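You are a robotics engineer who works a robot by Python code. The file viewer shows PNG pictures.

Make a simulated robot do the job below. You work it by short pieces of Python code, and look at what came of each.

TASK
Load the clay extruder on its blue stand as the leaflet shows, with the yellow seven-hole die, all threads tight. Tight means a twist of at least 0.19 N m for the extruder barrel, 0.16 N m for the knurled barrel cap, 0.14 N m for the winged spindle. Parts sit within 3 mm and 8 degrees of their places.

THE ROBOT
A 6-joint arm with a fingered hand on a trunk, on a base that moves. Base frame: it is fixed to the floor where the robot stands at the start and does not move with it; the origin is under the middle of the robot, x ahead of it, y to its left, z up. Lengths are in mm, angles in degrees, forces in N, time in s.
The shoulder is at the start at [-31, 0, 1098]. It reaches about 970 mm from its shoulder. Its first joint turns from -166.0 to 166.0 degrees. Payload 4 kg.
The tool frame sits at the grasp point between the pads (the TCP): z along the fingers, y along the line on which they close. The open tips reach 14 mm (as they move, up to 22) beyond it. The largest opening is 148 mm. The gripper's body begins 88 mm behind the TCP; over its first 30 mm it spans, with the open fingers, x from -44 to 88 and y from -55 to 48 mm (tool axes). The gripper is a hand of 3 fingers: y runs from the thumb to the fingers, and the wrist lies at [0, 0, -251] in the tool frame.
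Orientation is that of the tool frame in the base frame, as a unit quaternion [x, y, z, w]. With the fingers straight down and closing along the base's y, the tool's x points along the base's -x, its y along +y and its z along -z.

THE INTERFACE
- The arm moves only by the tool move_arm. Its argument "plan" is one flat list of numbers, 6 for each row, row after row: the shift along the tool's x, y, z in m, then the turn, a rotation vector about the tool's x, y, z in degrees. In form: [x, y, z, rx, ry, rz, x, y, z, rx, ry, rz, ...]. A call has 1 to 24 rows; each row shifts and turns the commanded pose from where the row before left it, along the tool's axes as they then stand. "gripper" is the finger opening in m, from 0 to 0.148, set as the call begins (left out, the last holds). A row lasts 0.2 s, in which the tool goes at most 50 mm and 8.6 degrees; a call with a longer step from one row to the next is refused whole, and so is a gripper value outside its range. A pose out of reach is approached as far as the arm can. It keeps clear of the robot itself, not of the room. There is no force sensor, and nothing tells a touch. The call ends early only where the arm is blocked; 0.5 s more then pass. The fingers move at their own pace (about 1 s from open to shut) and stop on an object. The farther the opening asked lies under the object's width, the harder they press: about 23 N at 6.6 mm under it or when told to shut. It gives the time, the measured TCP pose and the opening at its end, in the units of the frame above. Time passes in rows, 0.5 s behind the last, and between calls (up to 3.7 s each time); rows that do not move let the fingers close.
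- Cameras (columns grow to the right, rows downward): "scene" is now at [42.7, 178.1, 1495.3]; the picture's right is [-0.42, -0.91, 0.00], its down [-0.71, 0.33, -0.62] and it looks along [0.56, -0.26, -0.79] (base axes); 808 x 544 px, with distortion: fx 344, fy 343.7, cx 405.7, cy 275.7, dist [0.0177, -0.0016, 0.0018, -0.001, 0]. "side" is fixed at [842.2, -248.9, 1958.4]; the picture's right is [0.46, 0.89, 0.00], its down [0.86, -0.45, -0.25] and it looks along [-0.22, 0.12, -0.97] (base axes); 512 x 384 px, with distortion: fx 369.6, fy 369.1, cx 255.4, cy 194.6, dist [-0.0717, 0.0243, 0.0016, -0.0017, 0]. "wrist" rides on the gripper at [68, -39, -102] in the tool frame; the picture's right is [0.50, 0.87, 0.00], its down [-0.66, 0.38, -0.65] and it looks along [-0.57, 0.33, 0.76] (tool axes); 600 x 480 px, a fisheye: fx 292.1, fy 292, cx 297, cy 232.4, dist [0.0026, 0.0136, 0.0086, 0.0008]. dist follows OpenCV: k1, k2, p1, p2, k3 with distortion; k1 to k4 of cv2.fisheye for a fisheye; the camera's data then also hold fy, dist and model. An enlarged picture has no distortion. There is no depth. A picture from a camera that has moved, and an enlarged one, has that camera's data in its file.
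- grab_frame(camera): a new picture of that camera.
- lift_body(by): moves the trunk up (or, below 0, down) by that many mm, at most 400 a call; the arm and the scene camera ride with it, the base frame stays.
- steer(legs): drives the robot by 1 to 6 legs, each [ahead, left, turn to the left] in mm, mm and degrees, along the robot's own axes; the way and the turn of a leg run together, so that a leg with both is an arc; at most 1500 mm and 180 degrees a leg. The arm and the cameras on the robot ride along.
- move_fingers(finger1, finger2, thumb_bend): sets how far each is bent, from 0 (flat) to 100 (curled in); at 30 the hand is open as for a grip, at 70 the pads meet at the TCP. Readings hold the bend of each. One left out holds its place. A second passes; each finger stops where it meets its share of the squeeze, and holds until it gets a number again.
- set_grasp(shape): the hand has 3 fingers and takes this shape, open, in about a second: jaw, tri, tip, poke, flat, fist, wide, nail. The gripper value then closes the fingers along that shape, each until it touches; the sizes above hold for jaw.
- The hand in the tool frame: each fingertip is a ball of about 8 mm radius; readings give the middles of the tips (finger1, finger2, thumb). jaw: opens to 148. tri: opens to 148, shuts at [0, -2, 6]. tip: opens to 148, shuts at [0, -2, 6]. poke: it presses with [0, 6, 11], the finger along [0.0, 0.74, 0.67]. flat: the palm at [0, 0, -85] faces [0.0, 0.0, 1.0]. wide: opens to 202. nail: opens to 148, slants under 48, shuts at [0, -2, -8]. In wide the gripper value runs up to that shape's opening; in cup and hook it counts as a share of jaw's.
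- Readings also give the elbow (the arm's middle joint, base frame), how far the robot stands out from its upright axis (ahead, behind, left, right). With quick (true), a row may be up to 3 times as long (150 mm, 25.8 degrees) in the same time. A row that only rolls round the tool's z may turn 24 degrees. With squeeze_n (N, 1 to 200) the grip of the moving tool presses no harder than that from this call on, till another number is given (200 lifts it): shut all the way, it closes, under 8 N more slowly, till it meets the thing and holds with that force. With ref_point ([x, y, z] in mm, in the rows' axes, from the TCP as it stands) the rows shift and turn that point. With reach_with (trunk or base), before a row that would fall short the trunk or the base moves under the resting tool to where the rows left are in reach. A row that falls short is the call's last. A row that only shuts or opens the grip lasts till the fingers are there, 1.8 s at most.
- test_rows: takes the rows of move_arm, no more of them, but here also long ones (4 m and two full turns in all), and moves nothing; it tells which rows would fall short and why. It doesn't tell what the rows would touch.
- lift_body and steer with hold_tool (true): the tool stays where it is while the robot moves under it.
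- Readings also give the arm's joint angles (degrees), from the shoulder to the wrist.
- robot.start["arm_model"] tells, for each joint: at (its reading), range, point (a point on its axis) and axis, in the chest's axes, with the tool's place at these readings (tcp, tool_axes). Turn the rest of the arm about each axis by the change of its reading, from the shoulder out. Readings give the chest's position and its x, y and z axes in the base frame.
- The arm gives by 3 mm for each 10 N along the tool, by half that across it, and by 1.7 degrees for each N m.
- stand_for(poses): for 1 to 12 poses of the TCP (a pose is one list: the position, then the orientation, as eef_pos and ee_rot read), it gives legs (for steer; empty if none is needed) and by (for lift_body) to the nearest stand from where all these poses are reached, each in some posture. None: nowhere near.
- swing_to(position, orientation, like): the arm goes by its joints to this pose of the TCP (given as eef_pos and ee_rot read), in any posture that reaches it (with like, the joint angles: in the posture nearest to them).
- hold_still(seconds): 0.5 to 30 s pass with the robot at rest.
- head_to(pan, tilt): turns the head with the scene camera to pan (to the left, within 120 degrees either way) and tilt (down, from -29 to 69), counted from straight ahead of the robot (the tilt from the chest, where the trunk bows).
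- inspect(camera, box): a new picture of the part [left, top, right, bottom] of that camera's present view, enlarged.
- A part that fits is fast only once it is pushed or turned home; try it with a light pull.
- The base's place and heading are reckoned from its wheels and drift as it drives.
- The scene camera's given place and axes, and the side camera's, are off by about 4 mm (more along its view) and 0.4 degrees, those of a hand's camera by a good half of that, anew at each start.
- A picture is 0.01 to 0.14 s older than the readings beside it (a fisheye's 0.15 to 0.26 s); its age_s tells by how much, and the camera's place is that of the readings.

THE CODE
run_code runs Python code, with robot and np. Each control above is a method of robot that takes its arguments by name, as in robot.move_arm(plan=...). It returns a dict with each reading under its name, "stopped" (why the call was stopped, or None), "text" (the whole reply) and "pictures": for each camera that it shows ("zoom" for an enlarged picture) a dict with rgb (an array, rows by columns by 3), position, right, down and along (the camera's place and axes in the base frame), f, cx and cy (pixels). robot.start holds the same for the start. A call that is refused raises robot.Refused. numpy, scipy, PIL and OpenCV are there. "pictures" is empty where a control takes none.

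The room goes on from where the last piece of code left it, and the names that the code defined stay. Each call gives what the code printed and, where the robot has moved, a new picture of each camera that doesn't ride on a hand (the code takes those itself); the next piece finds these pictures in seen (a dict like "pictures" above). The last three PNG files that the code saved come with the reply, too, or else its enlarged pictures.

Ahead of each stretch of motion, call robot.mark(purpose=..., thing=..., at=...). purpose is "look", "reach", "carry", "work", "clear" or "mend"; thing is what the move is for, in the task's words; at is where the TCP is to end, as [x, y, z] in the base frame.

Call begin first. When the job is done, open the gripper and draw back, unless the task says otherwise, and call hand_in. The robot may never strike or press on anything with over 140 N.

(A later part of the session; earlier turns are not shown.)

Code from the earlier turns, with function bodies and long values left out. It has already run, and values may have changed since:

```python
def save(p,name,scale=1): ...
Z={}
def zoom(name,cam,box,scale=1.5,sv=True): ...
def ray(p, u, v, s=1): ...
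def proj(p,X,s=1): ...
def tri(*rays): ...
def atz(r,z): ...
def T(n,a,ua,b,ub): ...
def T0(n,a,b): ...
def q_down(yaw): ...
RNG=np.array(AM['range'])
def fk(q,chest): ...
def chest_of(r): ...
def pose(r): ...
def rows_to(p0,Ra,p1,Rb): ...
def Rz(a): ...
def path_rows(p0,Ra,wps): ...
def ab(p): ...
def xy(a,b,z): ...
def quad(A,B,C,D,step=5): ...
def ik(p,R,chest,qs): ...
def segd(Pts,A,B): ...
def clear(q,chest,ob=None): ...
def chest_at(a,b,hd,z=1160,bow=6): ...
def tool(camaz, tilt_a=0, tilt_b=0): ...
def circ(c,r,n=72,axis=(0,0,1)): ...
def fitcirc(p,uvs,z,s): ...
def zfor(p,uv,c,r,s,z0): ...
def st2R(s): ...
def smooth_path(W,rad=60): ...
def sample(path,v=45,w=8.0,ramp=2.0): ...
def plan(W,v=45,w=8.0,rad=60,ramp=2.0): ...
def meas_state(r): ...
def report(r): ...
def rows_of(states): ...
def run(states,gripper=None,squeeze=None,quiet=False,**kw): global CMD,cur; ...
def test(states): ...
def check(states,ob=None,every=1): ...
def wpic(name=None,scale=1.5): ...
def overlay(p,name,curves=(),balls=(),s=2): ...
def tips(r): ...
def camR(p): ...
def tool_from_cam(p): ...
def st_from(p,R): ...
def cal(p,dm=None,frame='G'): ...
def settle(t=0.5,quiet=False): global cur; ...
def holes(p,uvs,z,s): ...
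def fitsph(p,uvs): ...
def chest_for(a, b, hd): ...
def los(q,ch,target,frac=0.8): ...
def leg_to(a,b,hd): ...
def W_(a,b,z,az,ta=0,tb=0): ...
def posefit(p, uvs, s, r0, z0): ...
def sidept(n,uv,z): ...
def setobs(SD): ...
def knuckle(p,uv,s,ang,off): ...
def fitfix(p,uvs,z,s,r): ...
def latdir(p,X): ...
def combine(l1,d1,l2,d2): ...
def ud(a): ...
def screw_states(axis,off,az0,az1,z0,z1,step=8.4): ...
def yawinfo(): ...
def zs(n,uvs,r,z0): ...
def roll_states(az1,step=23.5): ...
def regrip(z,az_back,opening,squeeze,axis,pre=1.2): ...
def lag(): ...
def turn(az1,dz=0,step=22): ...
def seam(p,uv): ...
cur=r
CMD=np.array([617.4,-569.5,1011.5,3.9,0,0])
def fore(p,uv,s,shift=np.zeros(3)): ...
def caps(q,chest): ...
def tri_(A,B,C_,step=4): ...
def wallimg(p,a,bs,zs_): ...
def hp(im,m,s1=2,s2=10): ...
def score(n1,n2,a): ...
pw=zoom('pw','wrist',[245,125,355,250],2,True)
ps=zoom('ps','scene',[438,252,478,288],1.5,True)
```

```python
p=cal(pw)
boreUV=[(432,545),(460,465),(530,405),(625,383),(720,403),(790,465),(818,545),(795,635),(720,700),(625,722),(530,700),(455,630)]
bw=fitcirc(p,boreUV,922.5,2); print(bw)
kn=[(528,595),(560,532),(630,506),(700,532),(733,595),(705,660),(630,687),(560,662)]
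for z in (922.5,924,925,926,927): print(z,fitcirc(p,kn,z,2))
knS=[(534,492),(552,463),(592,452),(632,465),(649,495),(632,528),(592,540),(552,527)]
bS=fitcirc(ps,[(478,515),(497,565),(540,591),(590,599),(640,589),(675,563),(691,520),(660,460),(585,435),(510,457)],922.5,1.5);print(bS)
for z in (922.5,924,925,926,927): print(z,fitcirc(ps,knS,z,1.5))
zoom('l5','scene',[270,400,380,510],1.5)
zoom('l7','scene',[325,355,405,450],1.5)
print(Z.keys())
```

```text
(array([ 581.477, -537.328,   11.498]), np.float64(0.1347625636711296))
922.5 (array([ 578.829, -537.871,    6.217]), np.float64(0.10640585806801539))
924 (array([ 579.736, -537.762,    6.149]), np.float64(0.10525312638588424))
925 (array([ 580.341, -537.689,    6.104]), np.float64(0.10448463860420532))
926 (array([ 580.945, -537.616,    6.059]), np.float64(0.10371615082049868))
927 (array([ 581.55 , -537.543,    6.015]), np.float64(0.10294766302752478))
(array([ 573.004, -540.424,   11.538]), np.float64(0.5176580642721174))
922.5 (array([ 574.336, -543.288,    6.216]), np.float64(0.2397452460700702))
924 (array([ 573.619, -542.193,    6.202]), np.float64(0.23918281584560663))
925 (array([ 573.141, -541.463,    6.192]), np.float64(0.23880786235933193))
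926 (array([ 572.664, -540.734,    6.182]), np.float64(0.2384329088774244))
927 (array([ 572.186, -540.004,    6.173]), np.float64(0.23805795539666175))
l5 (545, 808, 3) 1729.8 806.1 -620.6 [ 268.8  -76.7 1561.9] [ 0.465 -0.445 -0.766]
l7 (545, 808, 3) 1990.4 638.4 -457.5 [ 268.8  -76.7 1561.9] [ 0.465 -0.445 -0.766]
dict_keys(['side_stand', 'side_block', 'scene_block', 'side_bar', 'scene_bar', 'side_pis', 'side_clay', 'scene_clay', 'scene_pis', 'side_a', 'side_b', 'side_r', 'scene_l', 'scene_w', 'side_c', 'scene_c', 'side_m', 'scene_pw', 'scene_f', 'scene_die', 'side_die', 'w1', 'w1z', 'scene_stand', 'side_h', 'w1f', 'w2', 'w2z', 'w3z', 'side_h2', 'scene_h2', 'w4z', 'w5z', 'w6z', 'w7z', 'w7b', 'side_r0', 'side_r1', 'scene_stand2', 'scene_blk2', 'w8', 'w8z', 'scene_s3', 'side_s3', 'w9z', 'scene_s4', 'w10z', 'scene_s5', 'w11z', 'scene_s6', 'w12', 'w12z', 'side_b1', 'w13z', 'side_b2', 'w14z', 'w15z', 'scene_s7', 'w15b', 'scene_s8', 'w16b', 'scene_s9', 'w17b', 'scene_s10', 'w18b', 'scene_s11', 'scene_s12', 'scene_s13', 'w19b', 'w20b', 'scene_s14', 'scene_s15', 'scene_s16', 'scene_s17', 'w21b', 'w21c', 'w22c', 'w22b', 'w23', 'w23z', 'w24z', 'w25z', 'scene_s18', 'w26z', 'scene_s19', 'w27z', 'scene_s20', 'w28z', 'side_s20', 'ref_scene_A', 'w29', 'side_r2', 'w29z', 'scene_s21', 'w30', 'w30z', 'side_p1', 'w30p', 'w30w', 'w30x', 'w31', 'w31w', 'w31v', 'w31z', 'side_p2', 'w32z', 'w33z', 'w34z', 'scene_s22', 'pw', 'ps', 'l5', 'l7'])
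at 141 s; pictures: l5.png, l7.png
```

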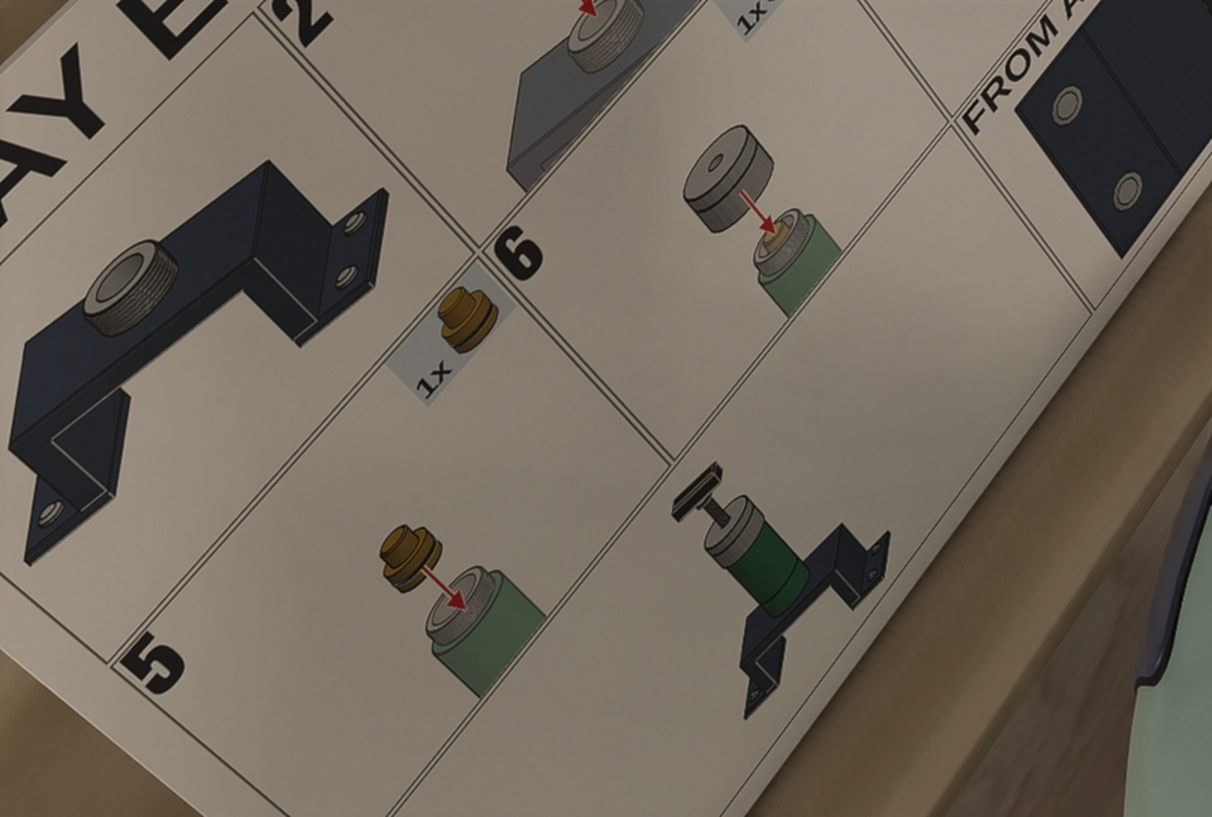

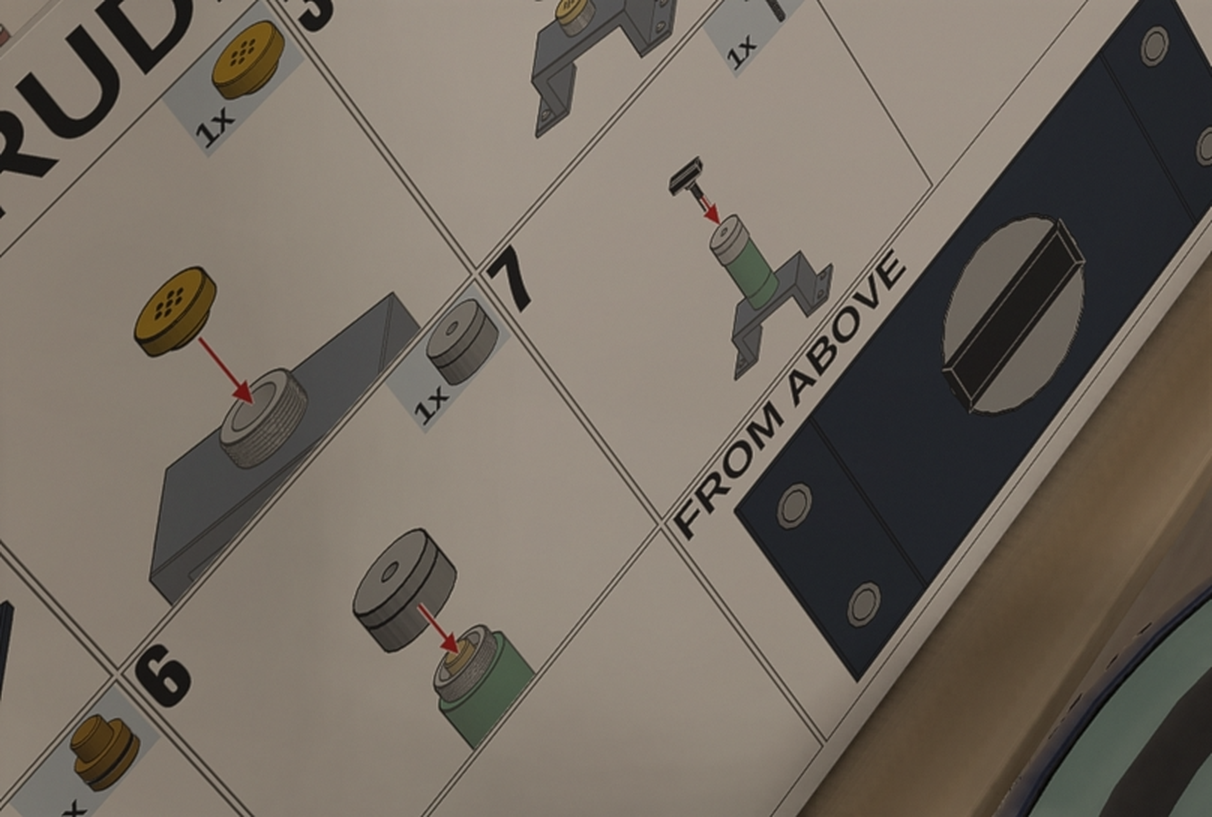

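```python
a=zoom('l6','scene',[335,413,361,445],1.5)
b=zoom('lf','scene',[332,459,366,500],1.5)
c=zoom('sc','side',[280,160,350,225],2)
```

```text
l6 (545, 808, 3) 5442.0 1310.7 -2138.7 [ 268.8  -76.7 1561.9] [ 0.465 -0.445 -0.766]
lf (545, 808, 3) 4663.0 1164.4 -2465.1 [ 268.8  -76.7 1561.9] [ 0.465 -0.445 -0.766]
sc (384, 512, 3) 2165.4 -95.4 204.7 [ 842.2 -248.9 1958.4] [-0.222  0.115 -0.968]
at 141 s; pictures: l6.png, lf.png, sc.png
```

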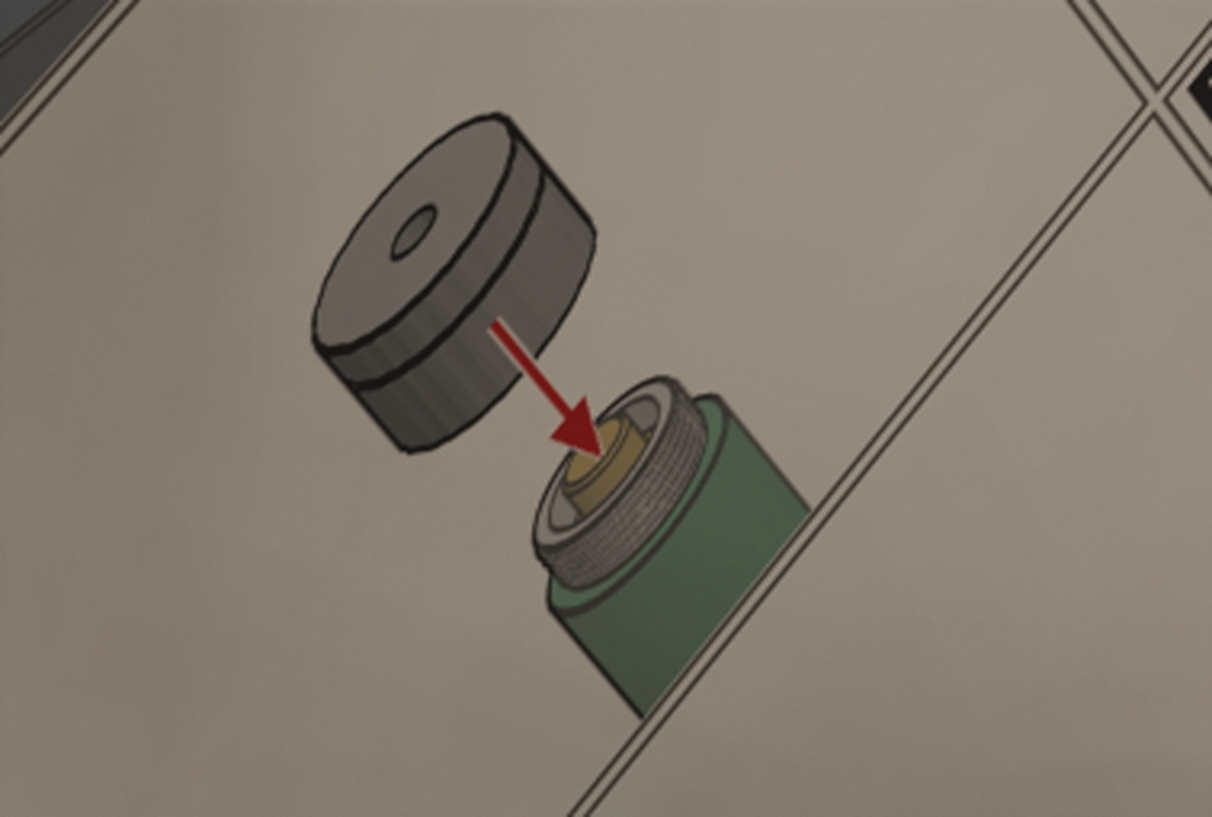

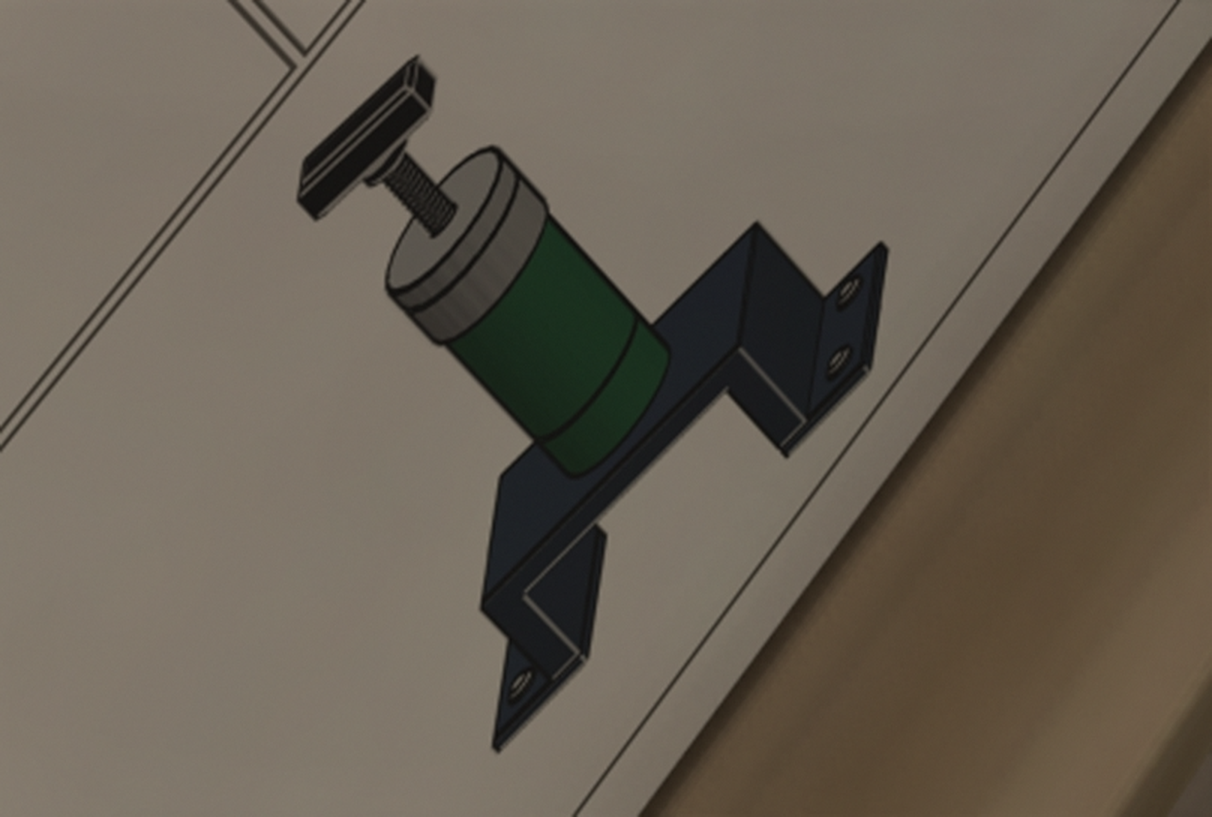

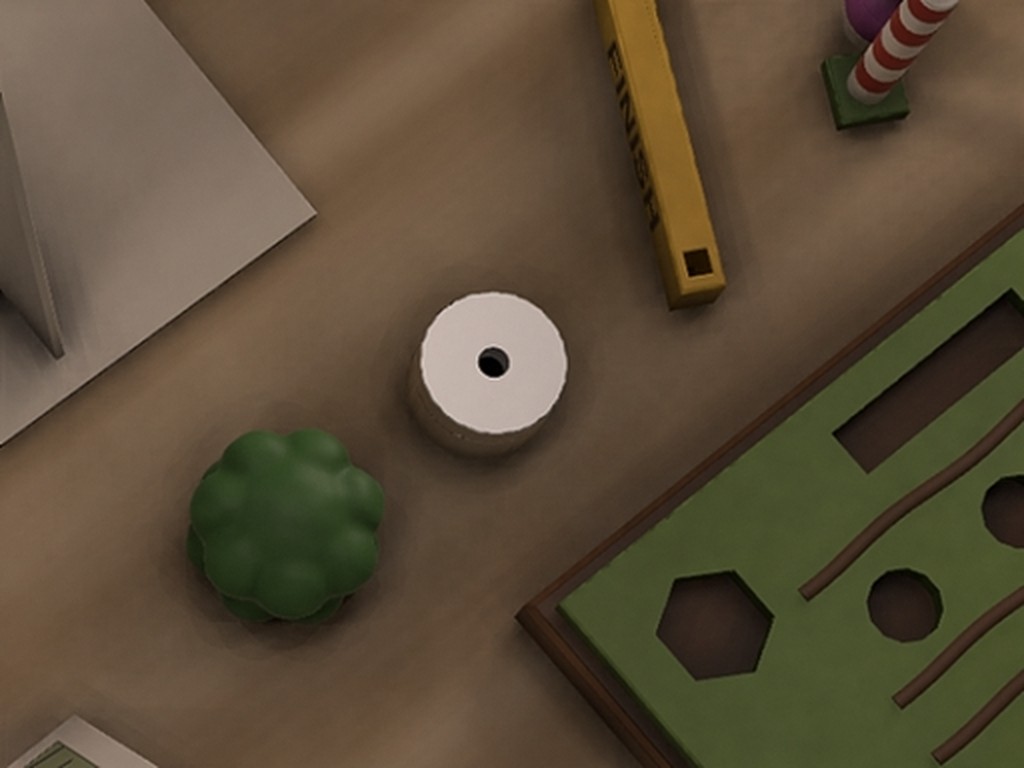

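```python
sc=Z['sc']
print('cap',fitcirc(sc,[(421,362),(443,312),(494,292),(546,312),(567,364),(545,414),(494,434),(442,413)],809,2))
for z in (830,850): print('tree',z,fitcirc(sc,[(190,515),(250,432),(330,432),(384,505),(355,595),(280,618),(210,580)],z,2))
print('bar',atz(ray(sc,668,300,2),794),atz(ray(sc,640,200,2),794),'board',atz(ray(sc,517,615,2),790),atz(ray(sc,620,530,2),790))
HELD=None; KN=[60,-43]; TIP=[36,6]
print(ab(CMD[:3]),RNG)
W=[W_(474,-632,1010,14),W_(520,-540,1095,40),W_(640,-200,1100,115),W_(668,-62,1010,145),W_(661,-64,862,159)]
sts=plan(W,v=46,w=8.2,rad=110); check(sts); test(sts)
print(np.round(sts))
```

```text
cap (array([653.185,  61.302,  20.193]), np.float64(0.5431131380653014))
tree 830 (array([669.364, -14.932,  26.564]), np.float64(0.6512798223239464))
tree 850 (array([672.427, -19.079,  26.093]), np.float64(0.6397364016174052))
bar [657.372 117.477 794.   ] [628.46  125.253 794.   ] board [715.535  36.314 790.   ] [707.825  73.539 790.   ]
[ 469.813 -636.336  955.   ] [[-164.  164.]
 [ -84.  118.]
 [   0.    0.]
 [   2.  147.]
 [-164.  164.]
 [-115.  115.]
 [-172.  172.]]
23 rows; end q [-25.  40.   0. 108.  -4.  27.   1.] {'clayleaf': ('f2b', 26.7, array([ 615., -413., 1086.])), 'race': ('f1a', 107.0, array([661.,  63., 862.])), 'wall': ('f1a', 231.1, array([661.,  63., 862.])), 'raceback': ('f1a', 107.7, array([661.,  63., 862.])), 'rib': ('f0b', 169.3, array([ 654., -155., 1098.]))}
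23 rows: every row is in reach
fingertips at the last pose, as now bent (base frame): [[655.0, 92.0, 856.0], [687.0, 52.0, 856.0], [636.0, 44.0, 856.0]]
[[ 583. -534.  966.    6.    0.    0.]
 [ 586. -526.  994.   12.    0.    0.]
 [ 592. -506. 1027.   20.    0.    0.]
 [ 600. -479. 1054.   27.    0.    0.]
 [ 608. -447. 1074.   35.    0.    0.]
 [ 615. -413. 1086.   43.    0.    0.]
 [ 621. -378. 1093.   51.    0.    0.]
 [ 627. -341. 1096.   59.    0.    0.]
 [ 632. -304. 1097.   67.    0.    0.]
 [ 638. -267. 1097.   74.    0.    0.]
 [ 643. -230. 1098.   82.    0.    0.]
 [ 649. -192. 1098.   90.    0.    0.]
 [ 654. -155. 1098.   98.    0.    0.]
 [ 659. -118. 1095.  106.    0.    0.]
 [ 663.  -81. 1088.  114.    0.    0.]
 [ 666.  -44. 1076.  121.    0.    0.]
 [ 667.   -7. 1057.  129.    0.    0.]
 [ 667.   26. 1029.  137.    0.    0.]
 [ 666.   49.  992.  144.    0.    0.]
 [ 665.   61.  950.  150.    0.    0.]
 [ 663.   64.  906.  155.    0.    0.]
 [ 662.   64.  873.  158.    0.    0.]
 [ 661.   63.  862.  159.    0.    0.]]
at 141 s; pictures: scene, side
```

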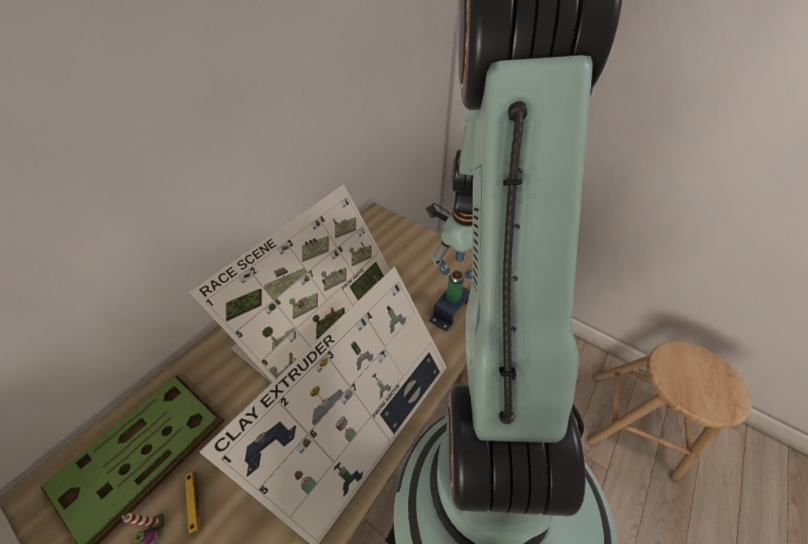

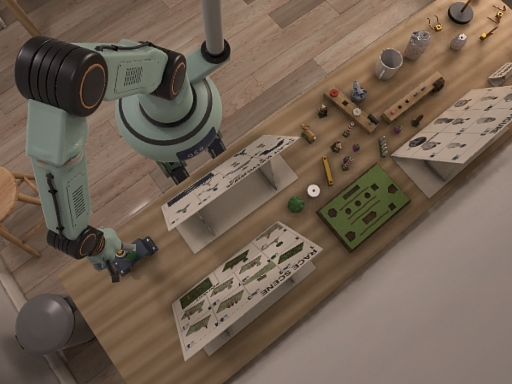

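```python
W=[W_(474,-634,1020,14),W_(520,-550,1103,40),W_(645,-200,1100,115),W_(668,-62,1010,145),W_(660,-64,850,159)]
sts=plan(W,v=46,w=8.2,rad=110); check(sts)
robot.mark(purpose='reach',thing='knurled barrel cap',at=[660,63,803])
run(sts,gripper=56); settle()
pw=zoom('pw','wrist',[220,70,380,250],2,True)
wpic('wf')
```

```text
23 rows; end q [-25.  42.   0. 108.  -5.  26.   2.] {'clayleaf': ('f2b', 34.7, array([ 617., -421., 1093.])), 'race': ('f1a', 106.2, array([660.,  63., 850.])), 'wall': ('f1a', 232.1, array([661.,  63., 861.])), 'raceback': ('f1a', 106.8, array([660.,  63., 850.])), 'rib': ('f0b', 166.6, array([ 659., -152., 1100.]))}
t 146.0 stop None | meas [657.3    60.8   850.3   159.177   0.02    0.413] | meas-cmd [-2.786 -2.31   0.3    0.177  0.02   0.413] | gap 56.6 | q [-25.5, 41.8, 0.0, 108.5, -5.1, 25.8, 2.0]
t 146.5 stop None | meas [657.3    61.1   850.3   159.177  -0.048   0.321] | meas-cmd [-2.786 -2.01   0.3    0.177 -0.048  0.321] | gap 56.6 | q [-25.5, 41.8, 0.0, 108.5, -5.1, 25.7, 2.1]
pw (600, 600, 3) 855.9 289.1 546.7 [583.6  89.7 951.2] [ 0.611 -0.234 -0.756]
at 147 s; pictures: scene, side, pw.png, wf.png
```

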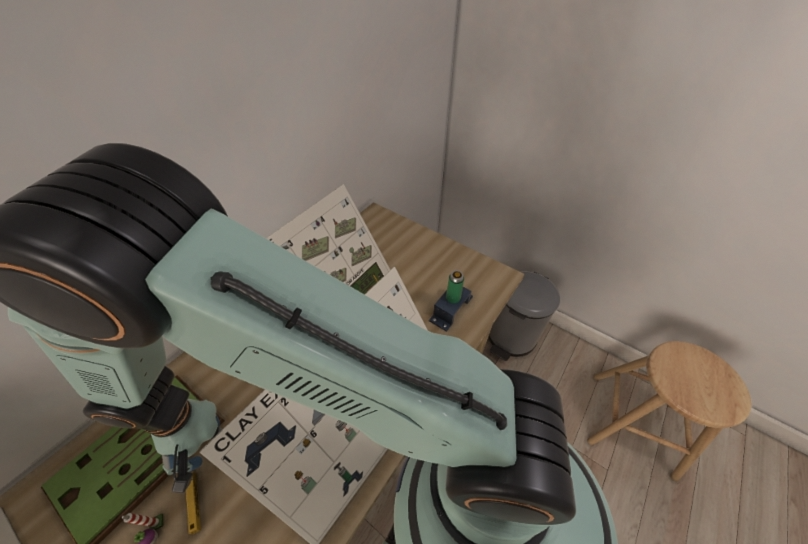

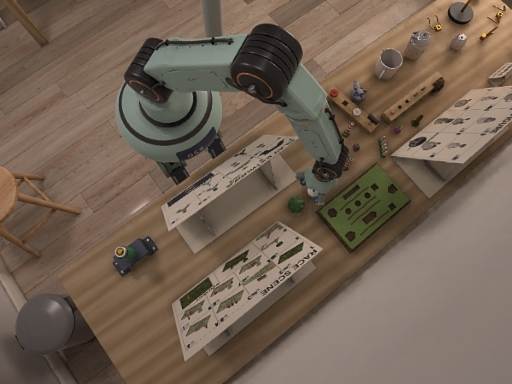

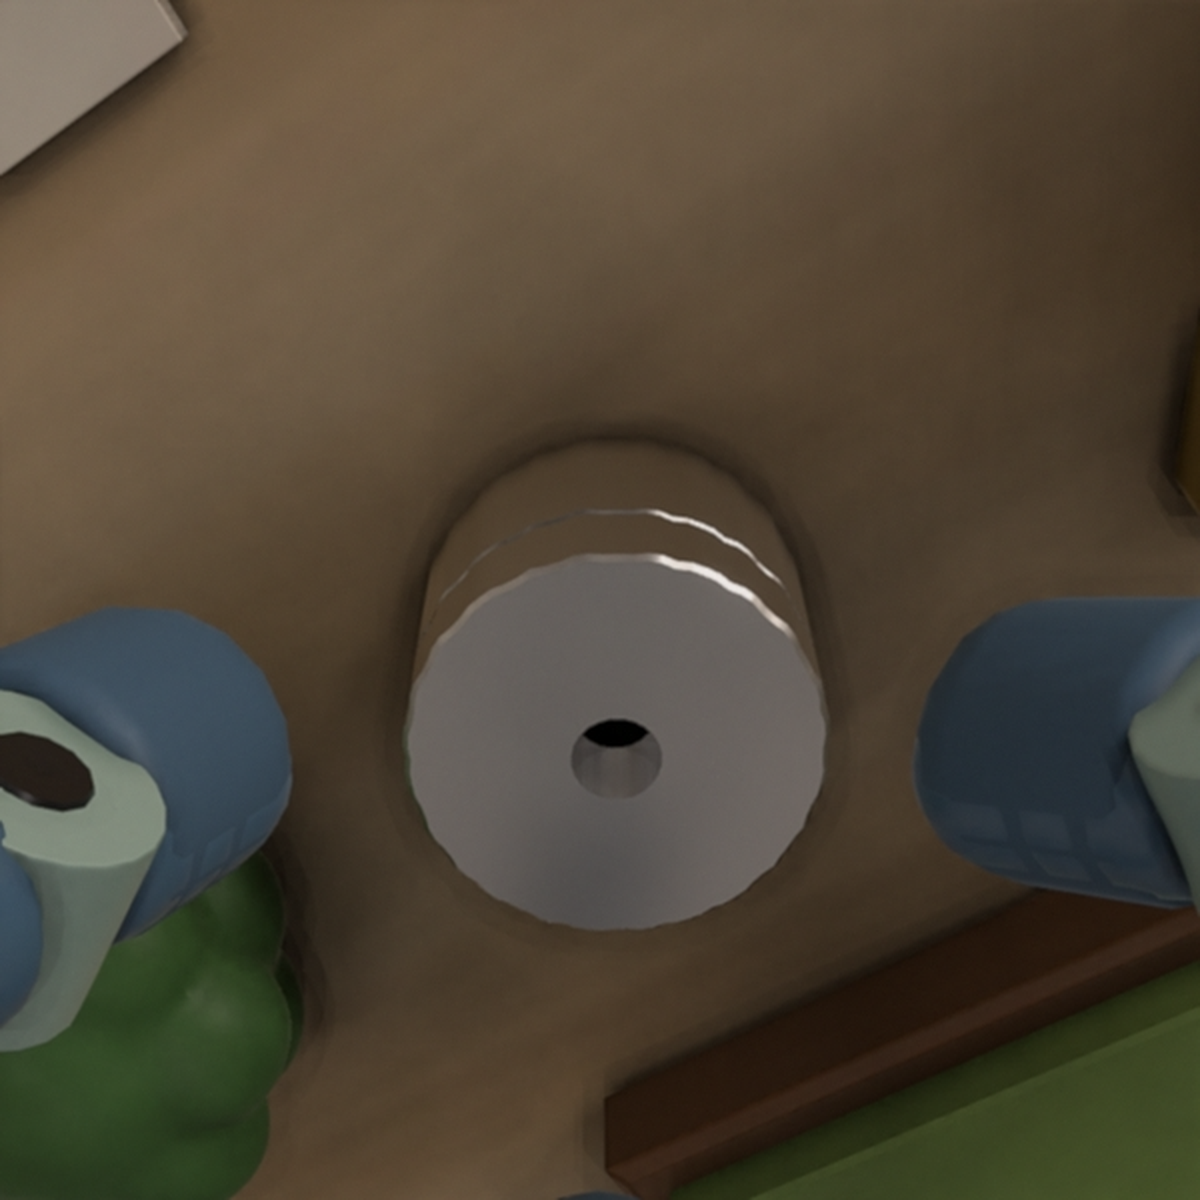

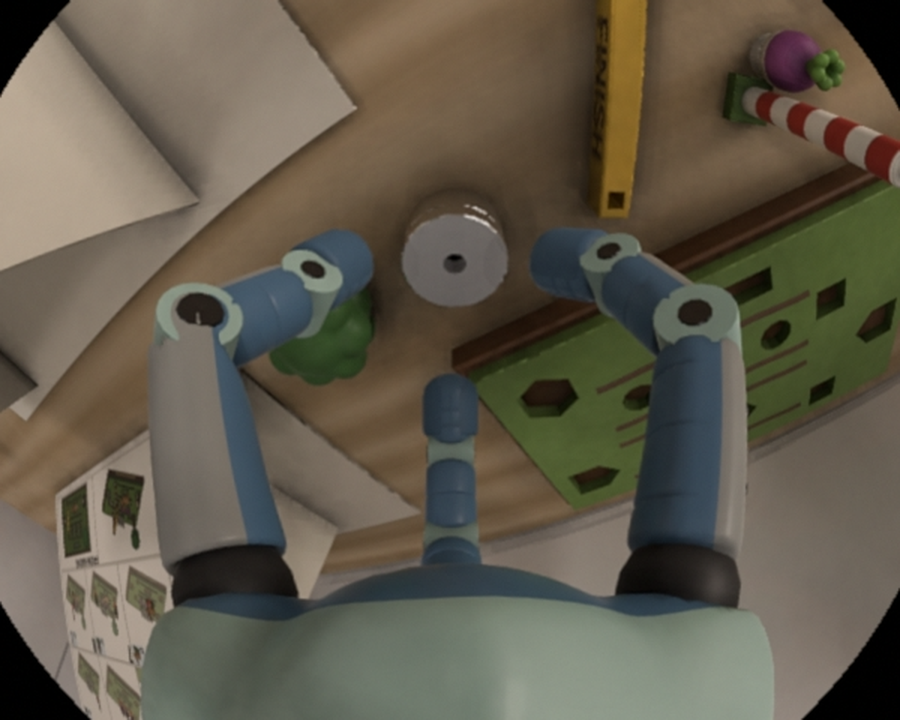

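```python
p=cal(pw); tpG,tRG=tool_from_cam(pw); print(st_from(tpG,tRG))
topc=[(405,745),(430,650),(490,588),(560,560),(620,553),(690,562),(760,598),(810,665),(828,735),(805,830),(745,895),(680,925),(620,931),(540,918),(470,875),(425,815)]
hole=[(571,760),(583,731),(617,718),(650,731),(662,760),(648,788),(617,799),(585,788)]
bot=[(440,550),(480,490),(545,450),(610,437),(680,449),(745,490),(785,545)]
for z in (803,805,807,809): print(z,fitcirc(p,topc,z,2),fitcirc(p,hole,z,2))
print('bottom',fitcirc(p,bot,780,2),fitfix(p,bot,780,2,20.2),fitfix(p,bot,780,2,20))
print(cur['fingertips'])
```

```text
[656.955  61.613 849.16  159.206   0.089   0.088]
803 (array([661.891,  62.317,  21.138]), np.float64(0.41323703444118465)) (array([662.096,  62.093,   4.558]), np.float64(0.040717640265310884))
805 (array([660.806,  62.679,  20.858]), np.float64(0.4077584210765899)) (array([661.008,  62.458,   4.498]), np.float64(0.0401778138596347))
807 (array([659.721,  63.04 ,  20.578]), np.float64(0.40227980769456195)) (array([659.92 ,  62.822,   4.438]), np.float64(0.039637987462534774))
809 (array([658.636,  63.401,  20.298]), np.float64(0.3968011942950582)) (array([658.832,  63.186,   4.377]), np.float64(0.03909816106119646))
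bottom (array([658.764,  63.129,  20.052]), np.float64(0.09738153038775721)) (array([658.936,  63.066]), np.float64(0.12)) (array([658.704,  63.152]), np.float64(0.1))
[[31.4, 18.3, 6.9], [-30.7, 18.5, 4.8], [-0.4, -35.9, 6.1]]
at 147 s; pictures: none, as the robot has not moved
```

```python
sts=plan([[661.3,64.7,830,159,0,0],[661.3,64.7,802.5,159,0,0]],v=14,rad=10)
run(sts); settle()
pw=zoom('pw','wrist',[220,120,380,300],2,True)
```

```text
t 148.1 stop None | meas [660.     64.4   802.1   159.177  -0.048   0.321] | meas-cmd [-1.3   -0.3   -0.4    0.177 -0.048  0.321] | gap 56.6 | q [-25.5, 48.3, 0.0, 106.0, -6.0, 21.7, 3.0]
t 148.6 stop None | meas [660.     64.5   802.3   159.177  -0.048   0.321] | meas-cmd [-1.3   -0.2   -0.2    0.177 -0.048  0.321] | gap 56.6 | q [-25.5, 48.2, 0.0, 106.1, -6.0, 21.7, 3.0]
pw (600, 600, 3) 911.1 289.2 379.2 [585.4  93.9 903.5] [ 0.613 -0.236 -0.754]
at 149 s; pictures: scene, side, pw.png
```

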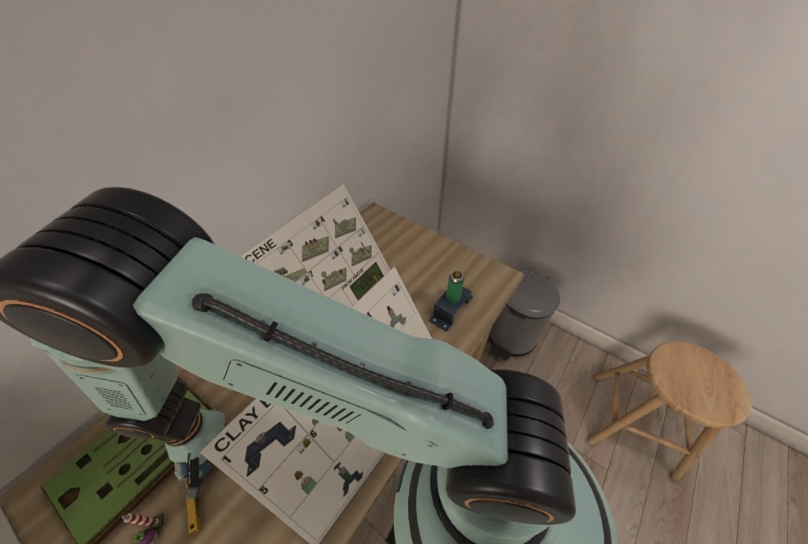

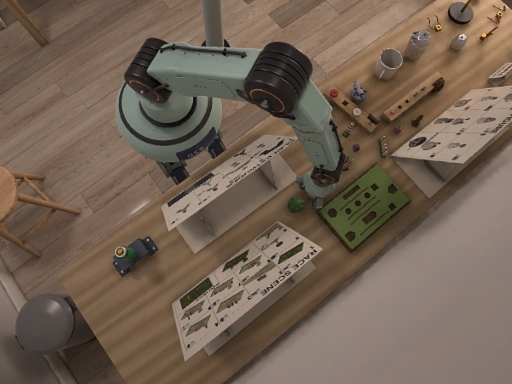

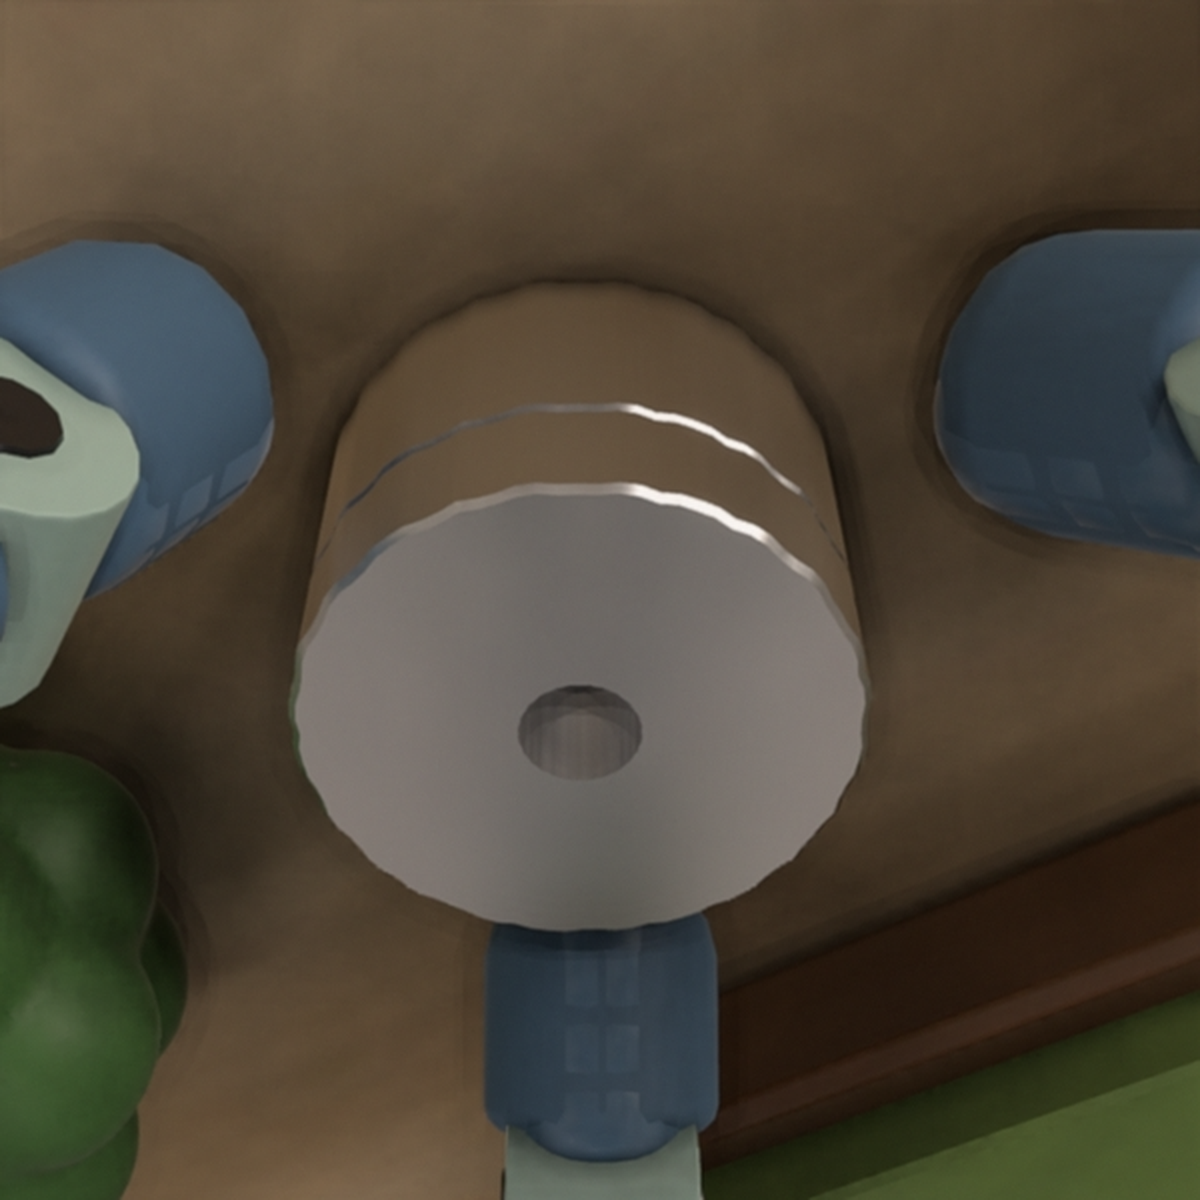

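```python
p=cal(pw,frame='T')
topc=[(290,710),(320,610),(390,532),(490,492),(580,483),(670,491),(770,535),(840,615),(870,705),(840,805),(760,882),(660,925),(580,931),(490,918),(400,880),(325,810)]
hole=[(518,733),(537,698),(580,685),(624,698),(642,733),(625,767),(580,780),(537,767)]
bot=[(345,430),(400,345),(470,298),(540,281),(610,281),(690,300),(770,355),(820,430)]
for z in (-8,-7,-6,-5): print(z,fitcirc(p,topc,z,2),fitcirc(p,hole,z,2))
for z in (21,22,23): print('bottom',z,fitcirc(p,bot,z,2),fitfix(p,bot,z,2,20.2))
print(st_from(*tool_from_cam(pw)))
pg=cal(pw); print(fitcirc(pg,topc,809,2),fitcirc(pg,bot,780,2))
```

```text
-8 (array([ 0.075, -1.547, 20.008]), np.float64(0.3807988321548521)) (array([-0.261, -1.343,  4.329]), np.float64(0.0666660091747806))
-7 (array([-0.651, -1.127, 20.215]), np.float64(0.38473877668029743)) (array([-0.991, -0.921,  4.374]), np.float64(0.06735577522933767))
-6 (array([-1.377, -0.707, 20.422]), np.float64(0.3886787628955055)) (array([-1.72 , -0.499,  4.419]), np.float64(0.06804554296981191))
-5 (array([-2.102, -0.287, 20.629]), np.float64(0.3926187299704047)) (array([-2.449, -0.076,  4.464]), np.float64(0.06873531122821586))
bottom 21 (array([-0.444, -1.161, 20.042]), np.float64(0.19278457834714402)) (array([-0.611, -1.067]), np.float64(0.21))
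bottom 22 (array([-1.007, -0.835, 20.202]), np.float64(0.1943188924417818)) (array([-1.005, -0.836]), np.float64(0.19))
bottom 23 (array([-1.569, -0.509, 20.361]), np.float64(0.1958531890791093)) (array([-1.398, -0.605]), np.float64(0.21))
[658.94   65.492 801.682 159.168   0.006   0.26 ]
(array([658.229,  64.384,  20.172]), np.float64(0.37834020273199087)) (array([658.73 ,  64.184,  20.141]), np.float64(0.18606075479135953))
at 149 s; pictures: none, as the robot has not moved
```

```python
run([[661.0,63.9,802.5,159,0,0]],gripper=0,squeeze=15)
pw=zoom('pw','wrist',[220,120,380,300],2,True)
print(cur['fingertips'],cur['bend'])
```

```text
t 149.9 stop None | meas [658.5    63.3   802.4   159.177  -0.048   0.321] | meas-cmd [-2.5   -0.6   -0.1    0.177 -0.048  0.321] | gap 37.7 | q [-25.3, 48.2, 0.0, 106.2, -6.0, 21.6, 2.9]
pw (600, 600, 3) 911.1 289.2 379.2 [584.6  91.  904.6] [ 0.612 -0.235 -0.755]
[[21.5, 12.1, 5.1], [-22.0, 12.7, 4.4], [0.1, -24.6, 5.4]] [61.0, 61.0, 60.0]
at 150 s; pictures: scene, side, pw.png
```

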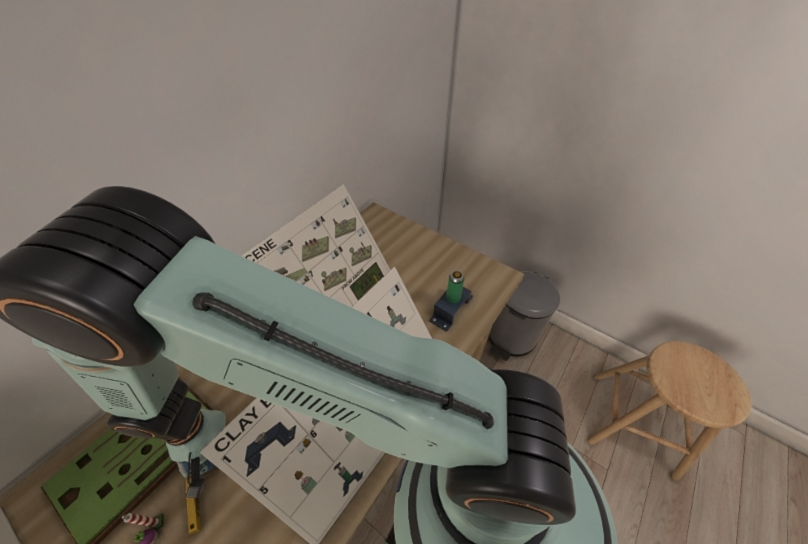

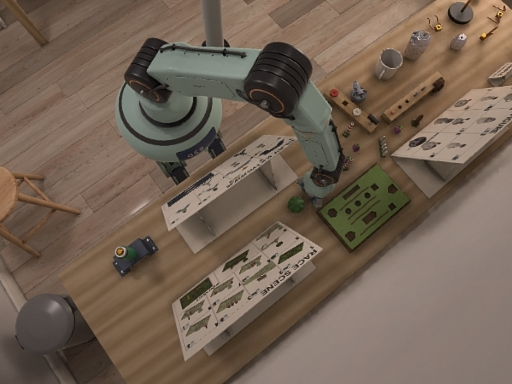

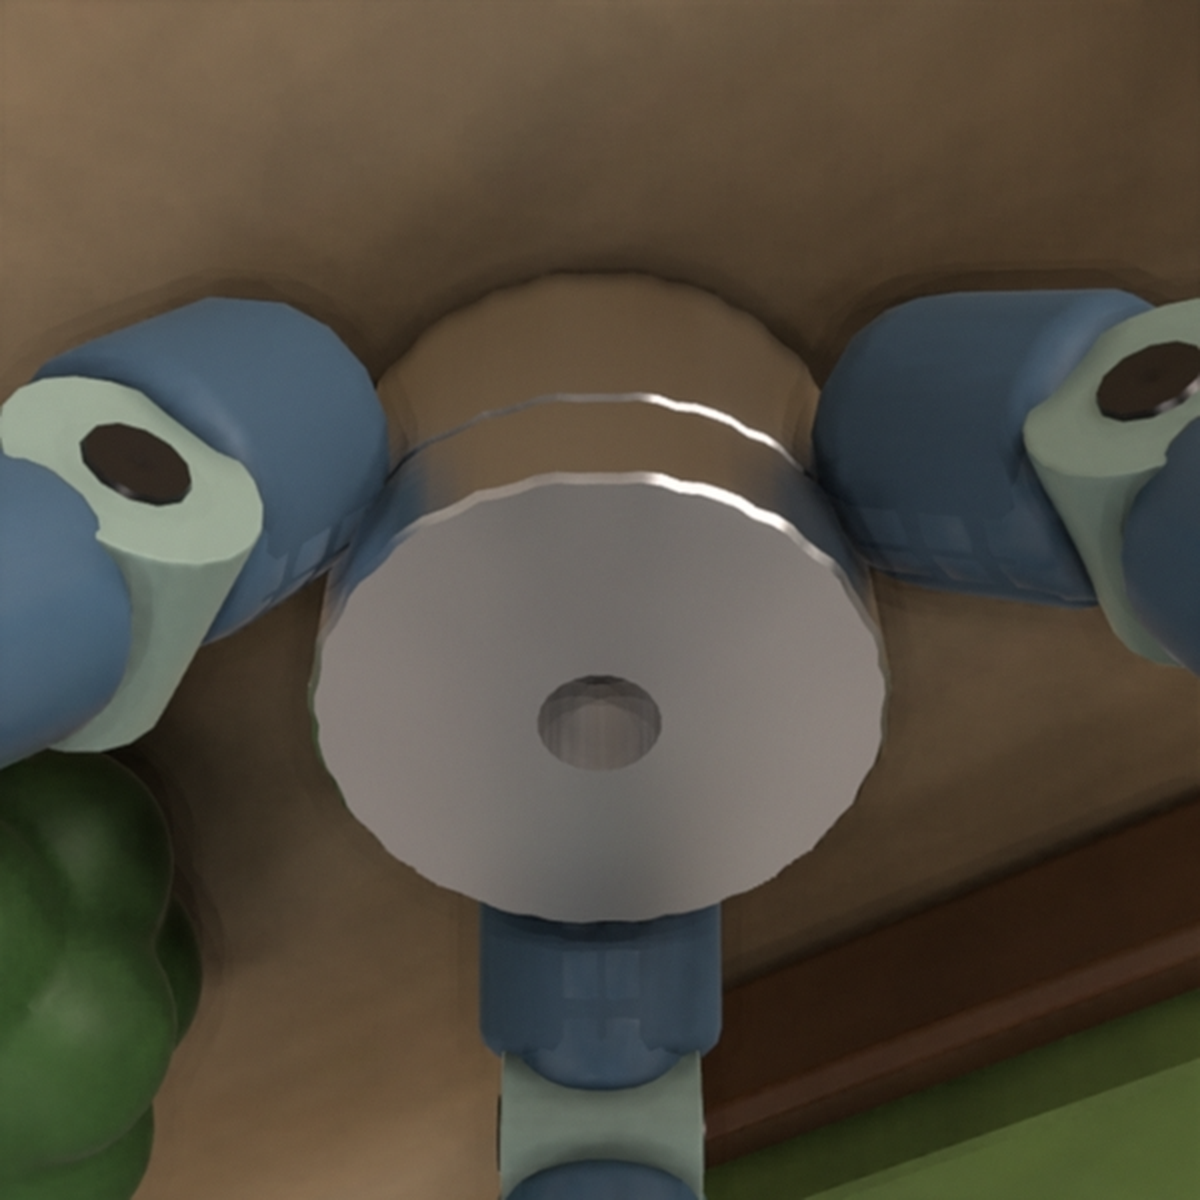

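```python
HELD=[0,8,25]; KN=[58,-43]; TIP=[25,6]
a2,b2,_=ab([582.5,-535.3,0])
W=[W_(661,-64,900,159),W_(668,-70,1040,165),W_(650,-200,1118,180),W_(500,-590,1118,226),W_(a2,b2,1020,234),W_(a2,b2,960,234)]
sts=plan(W,v=44,w=8.2,rad=100,ramp=2.5); check(sts); test(sts)
print(np.round(sts))
```

```text
25 rows; end q [  57.   26.    0.  117.    7.   35. -165.] {'clayleaf': ('held', 38.3, array([ 626., -357., 1118.])), 'race': ('f1a', 106.9, array([661.,  64., 811.])), 'wall': ('f1a', 225.7, array([ 670.,   37., 1041.])), 'raceback': ('f1a', 106.8, array([661.,  64., 811.])), 'rib': ('f1b', 172.4, array([ 668., -109., 1114.]))}
25 rows: every row is in reach
fingertips at the last pose, as now bent (base frame): [[559.0, -533.0, 956.0], [598.0, -515.0, 956.0], [593.0, -558.0, 956.0]]
[[ 661.   64.  811.  159.    0.    0.]
 [ 661.   64.  836.  159.    0.    0.]
 [ 662.   63.  878.  159.    0.    0.]
 [ 663.   62.  920.  160.    0.    0.]
 [ 665.   61.  962.  162.    0.    0.]
 [ 667.   56. 1003.  164.    0.    0.]
 [ 670.   37. 1041.  167.    0.    0.]
 [ 672.    7. 1070.  171.    0.    0.]
 [ 673.  -29. 1091.  175.    0.    0.]
 [ 672.  -68. 1105.  179.    0.    0.]
 [ 668. -109. 1114.  184.    0.    0.]
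 [ 662. -151. 1118.  189.    0.    0.]
 [ 655. -192. 1118.  193.    0.    0.]
 [ 648. -233. 1118.  198.    0.    0.]
 [ 640. -275. 1118.  203.    0.    0.]
 [ 633. -316. 1118.  207.    0.    0.]
 [ 626. -357. 1118.  212.    0.    0.]
 [ 618. -399. 1118.  216.    0.    0.]
 [ 611. -439. 1113.  221.    0.    0.]
 [ 602. -478. 1100.  226.    0.    0.]
 [ 594. -508. 1072.  230.    0.    0.]
 [ 587. -524. 1034.  232.    0.    0.]
 [ 583. -534.  993.  234.    0.    0.]
 [ 583. -535.  968.  234.    0.    0.]
 [ 582. -535.  960.  234.    0.    0.]]
at 150 s; pictures: scene, side
```

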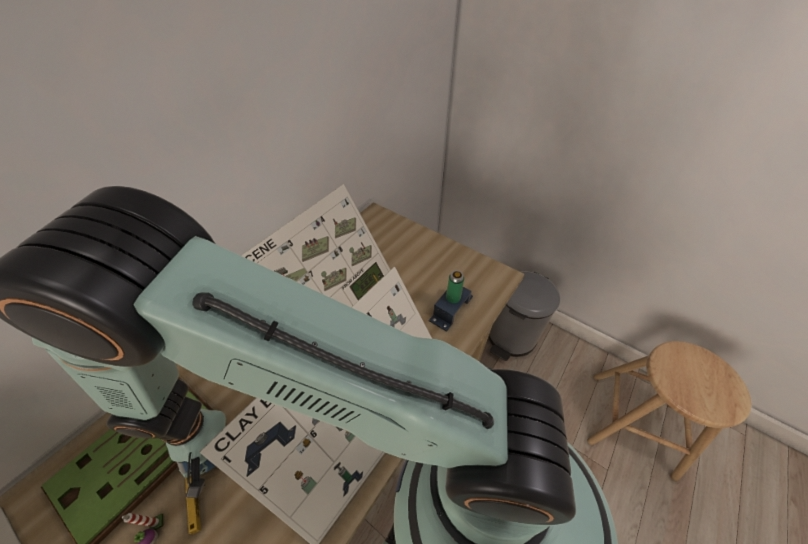

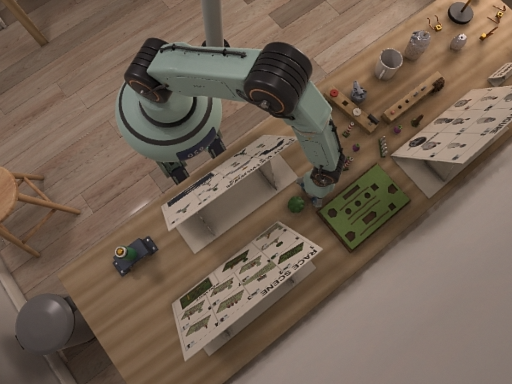

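```python
sts=plan(W,v=46,w=8.2,rad=100,ramp=2.4); print(len(sts))
robot.mark(purpose='carry',thing='knurled barrel cap',at=[582.5,-535.3,942])
run(sts); settle()
pw=zoom('pw','wrist',[220,100,380,280],2,True)
ps=zoom('ps','scene',[438,252,478,288],1.5,True)
```

```text
24
t 155.1 stop None | meas [ 584.2   -536.5    961.5    234.238    0.229    0.004] | meas-cmd [ 1.7   -1.2    1.5    0.238  0.229  0.004] | gap 37.6 | q [56.9, 25.8, 0.0, 116.9, 6.6, 35.1, -165.1]
t 155.6 stop None | meas [ 584.3   -536.4    961.5    234.125    0.112    0.117] | meas-cmd [ 1.8   -1.1    1.5    0.125  0.112  0.117] | gap 37.6 | q [56.8, 25.8, 0.0, 116.9, 6.6, 35.0, -165.1]
pw (600, 600, 3) 895.9 289.0 448.5 [ 538.4 -599.5 1064.6] [ 0.38   0.529 -0.759]
ps (545, 808, 3) 5197.3 -386.1 358.8 [ 268.8  -76.9 1562. ] [ 0.465 -0.445 -0.766]
at 156 s; pictures: scene, side, pw.png, ps.png
```

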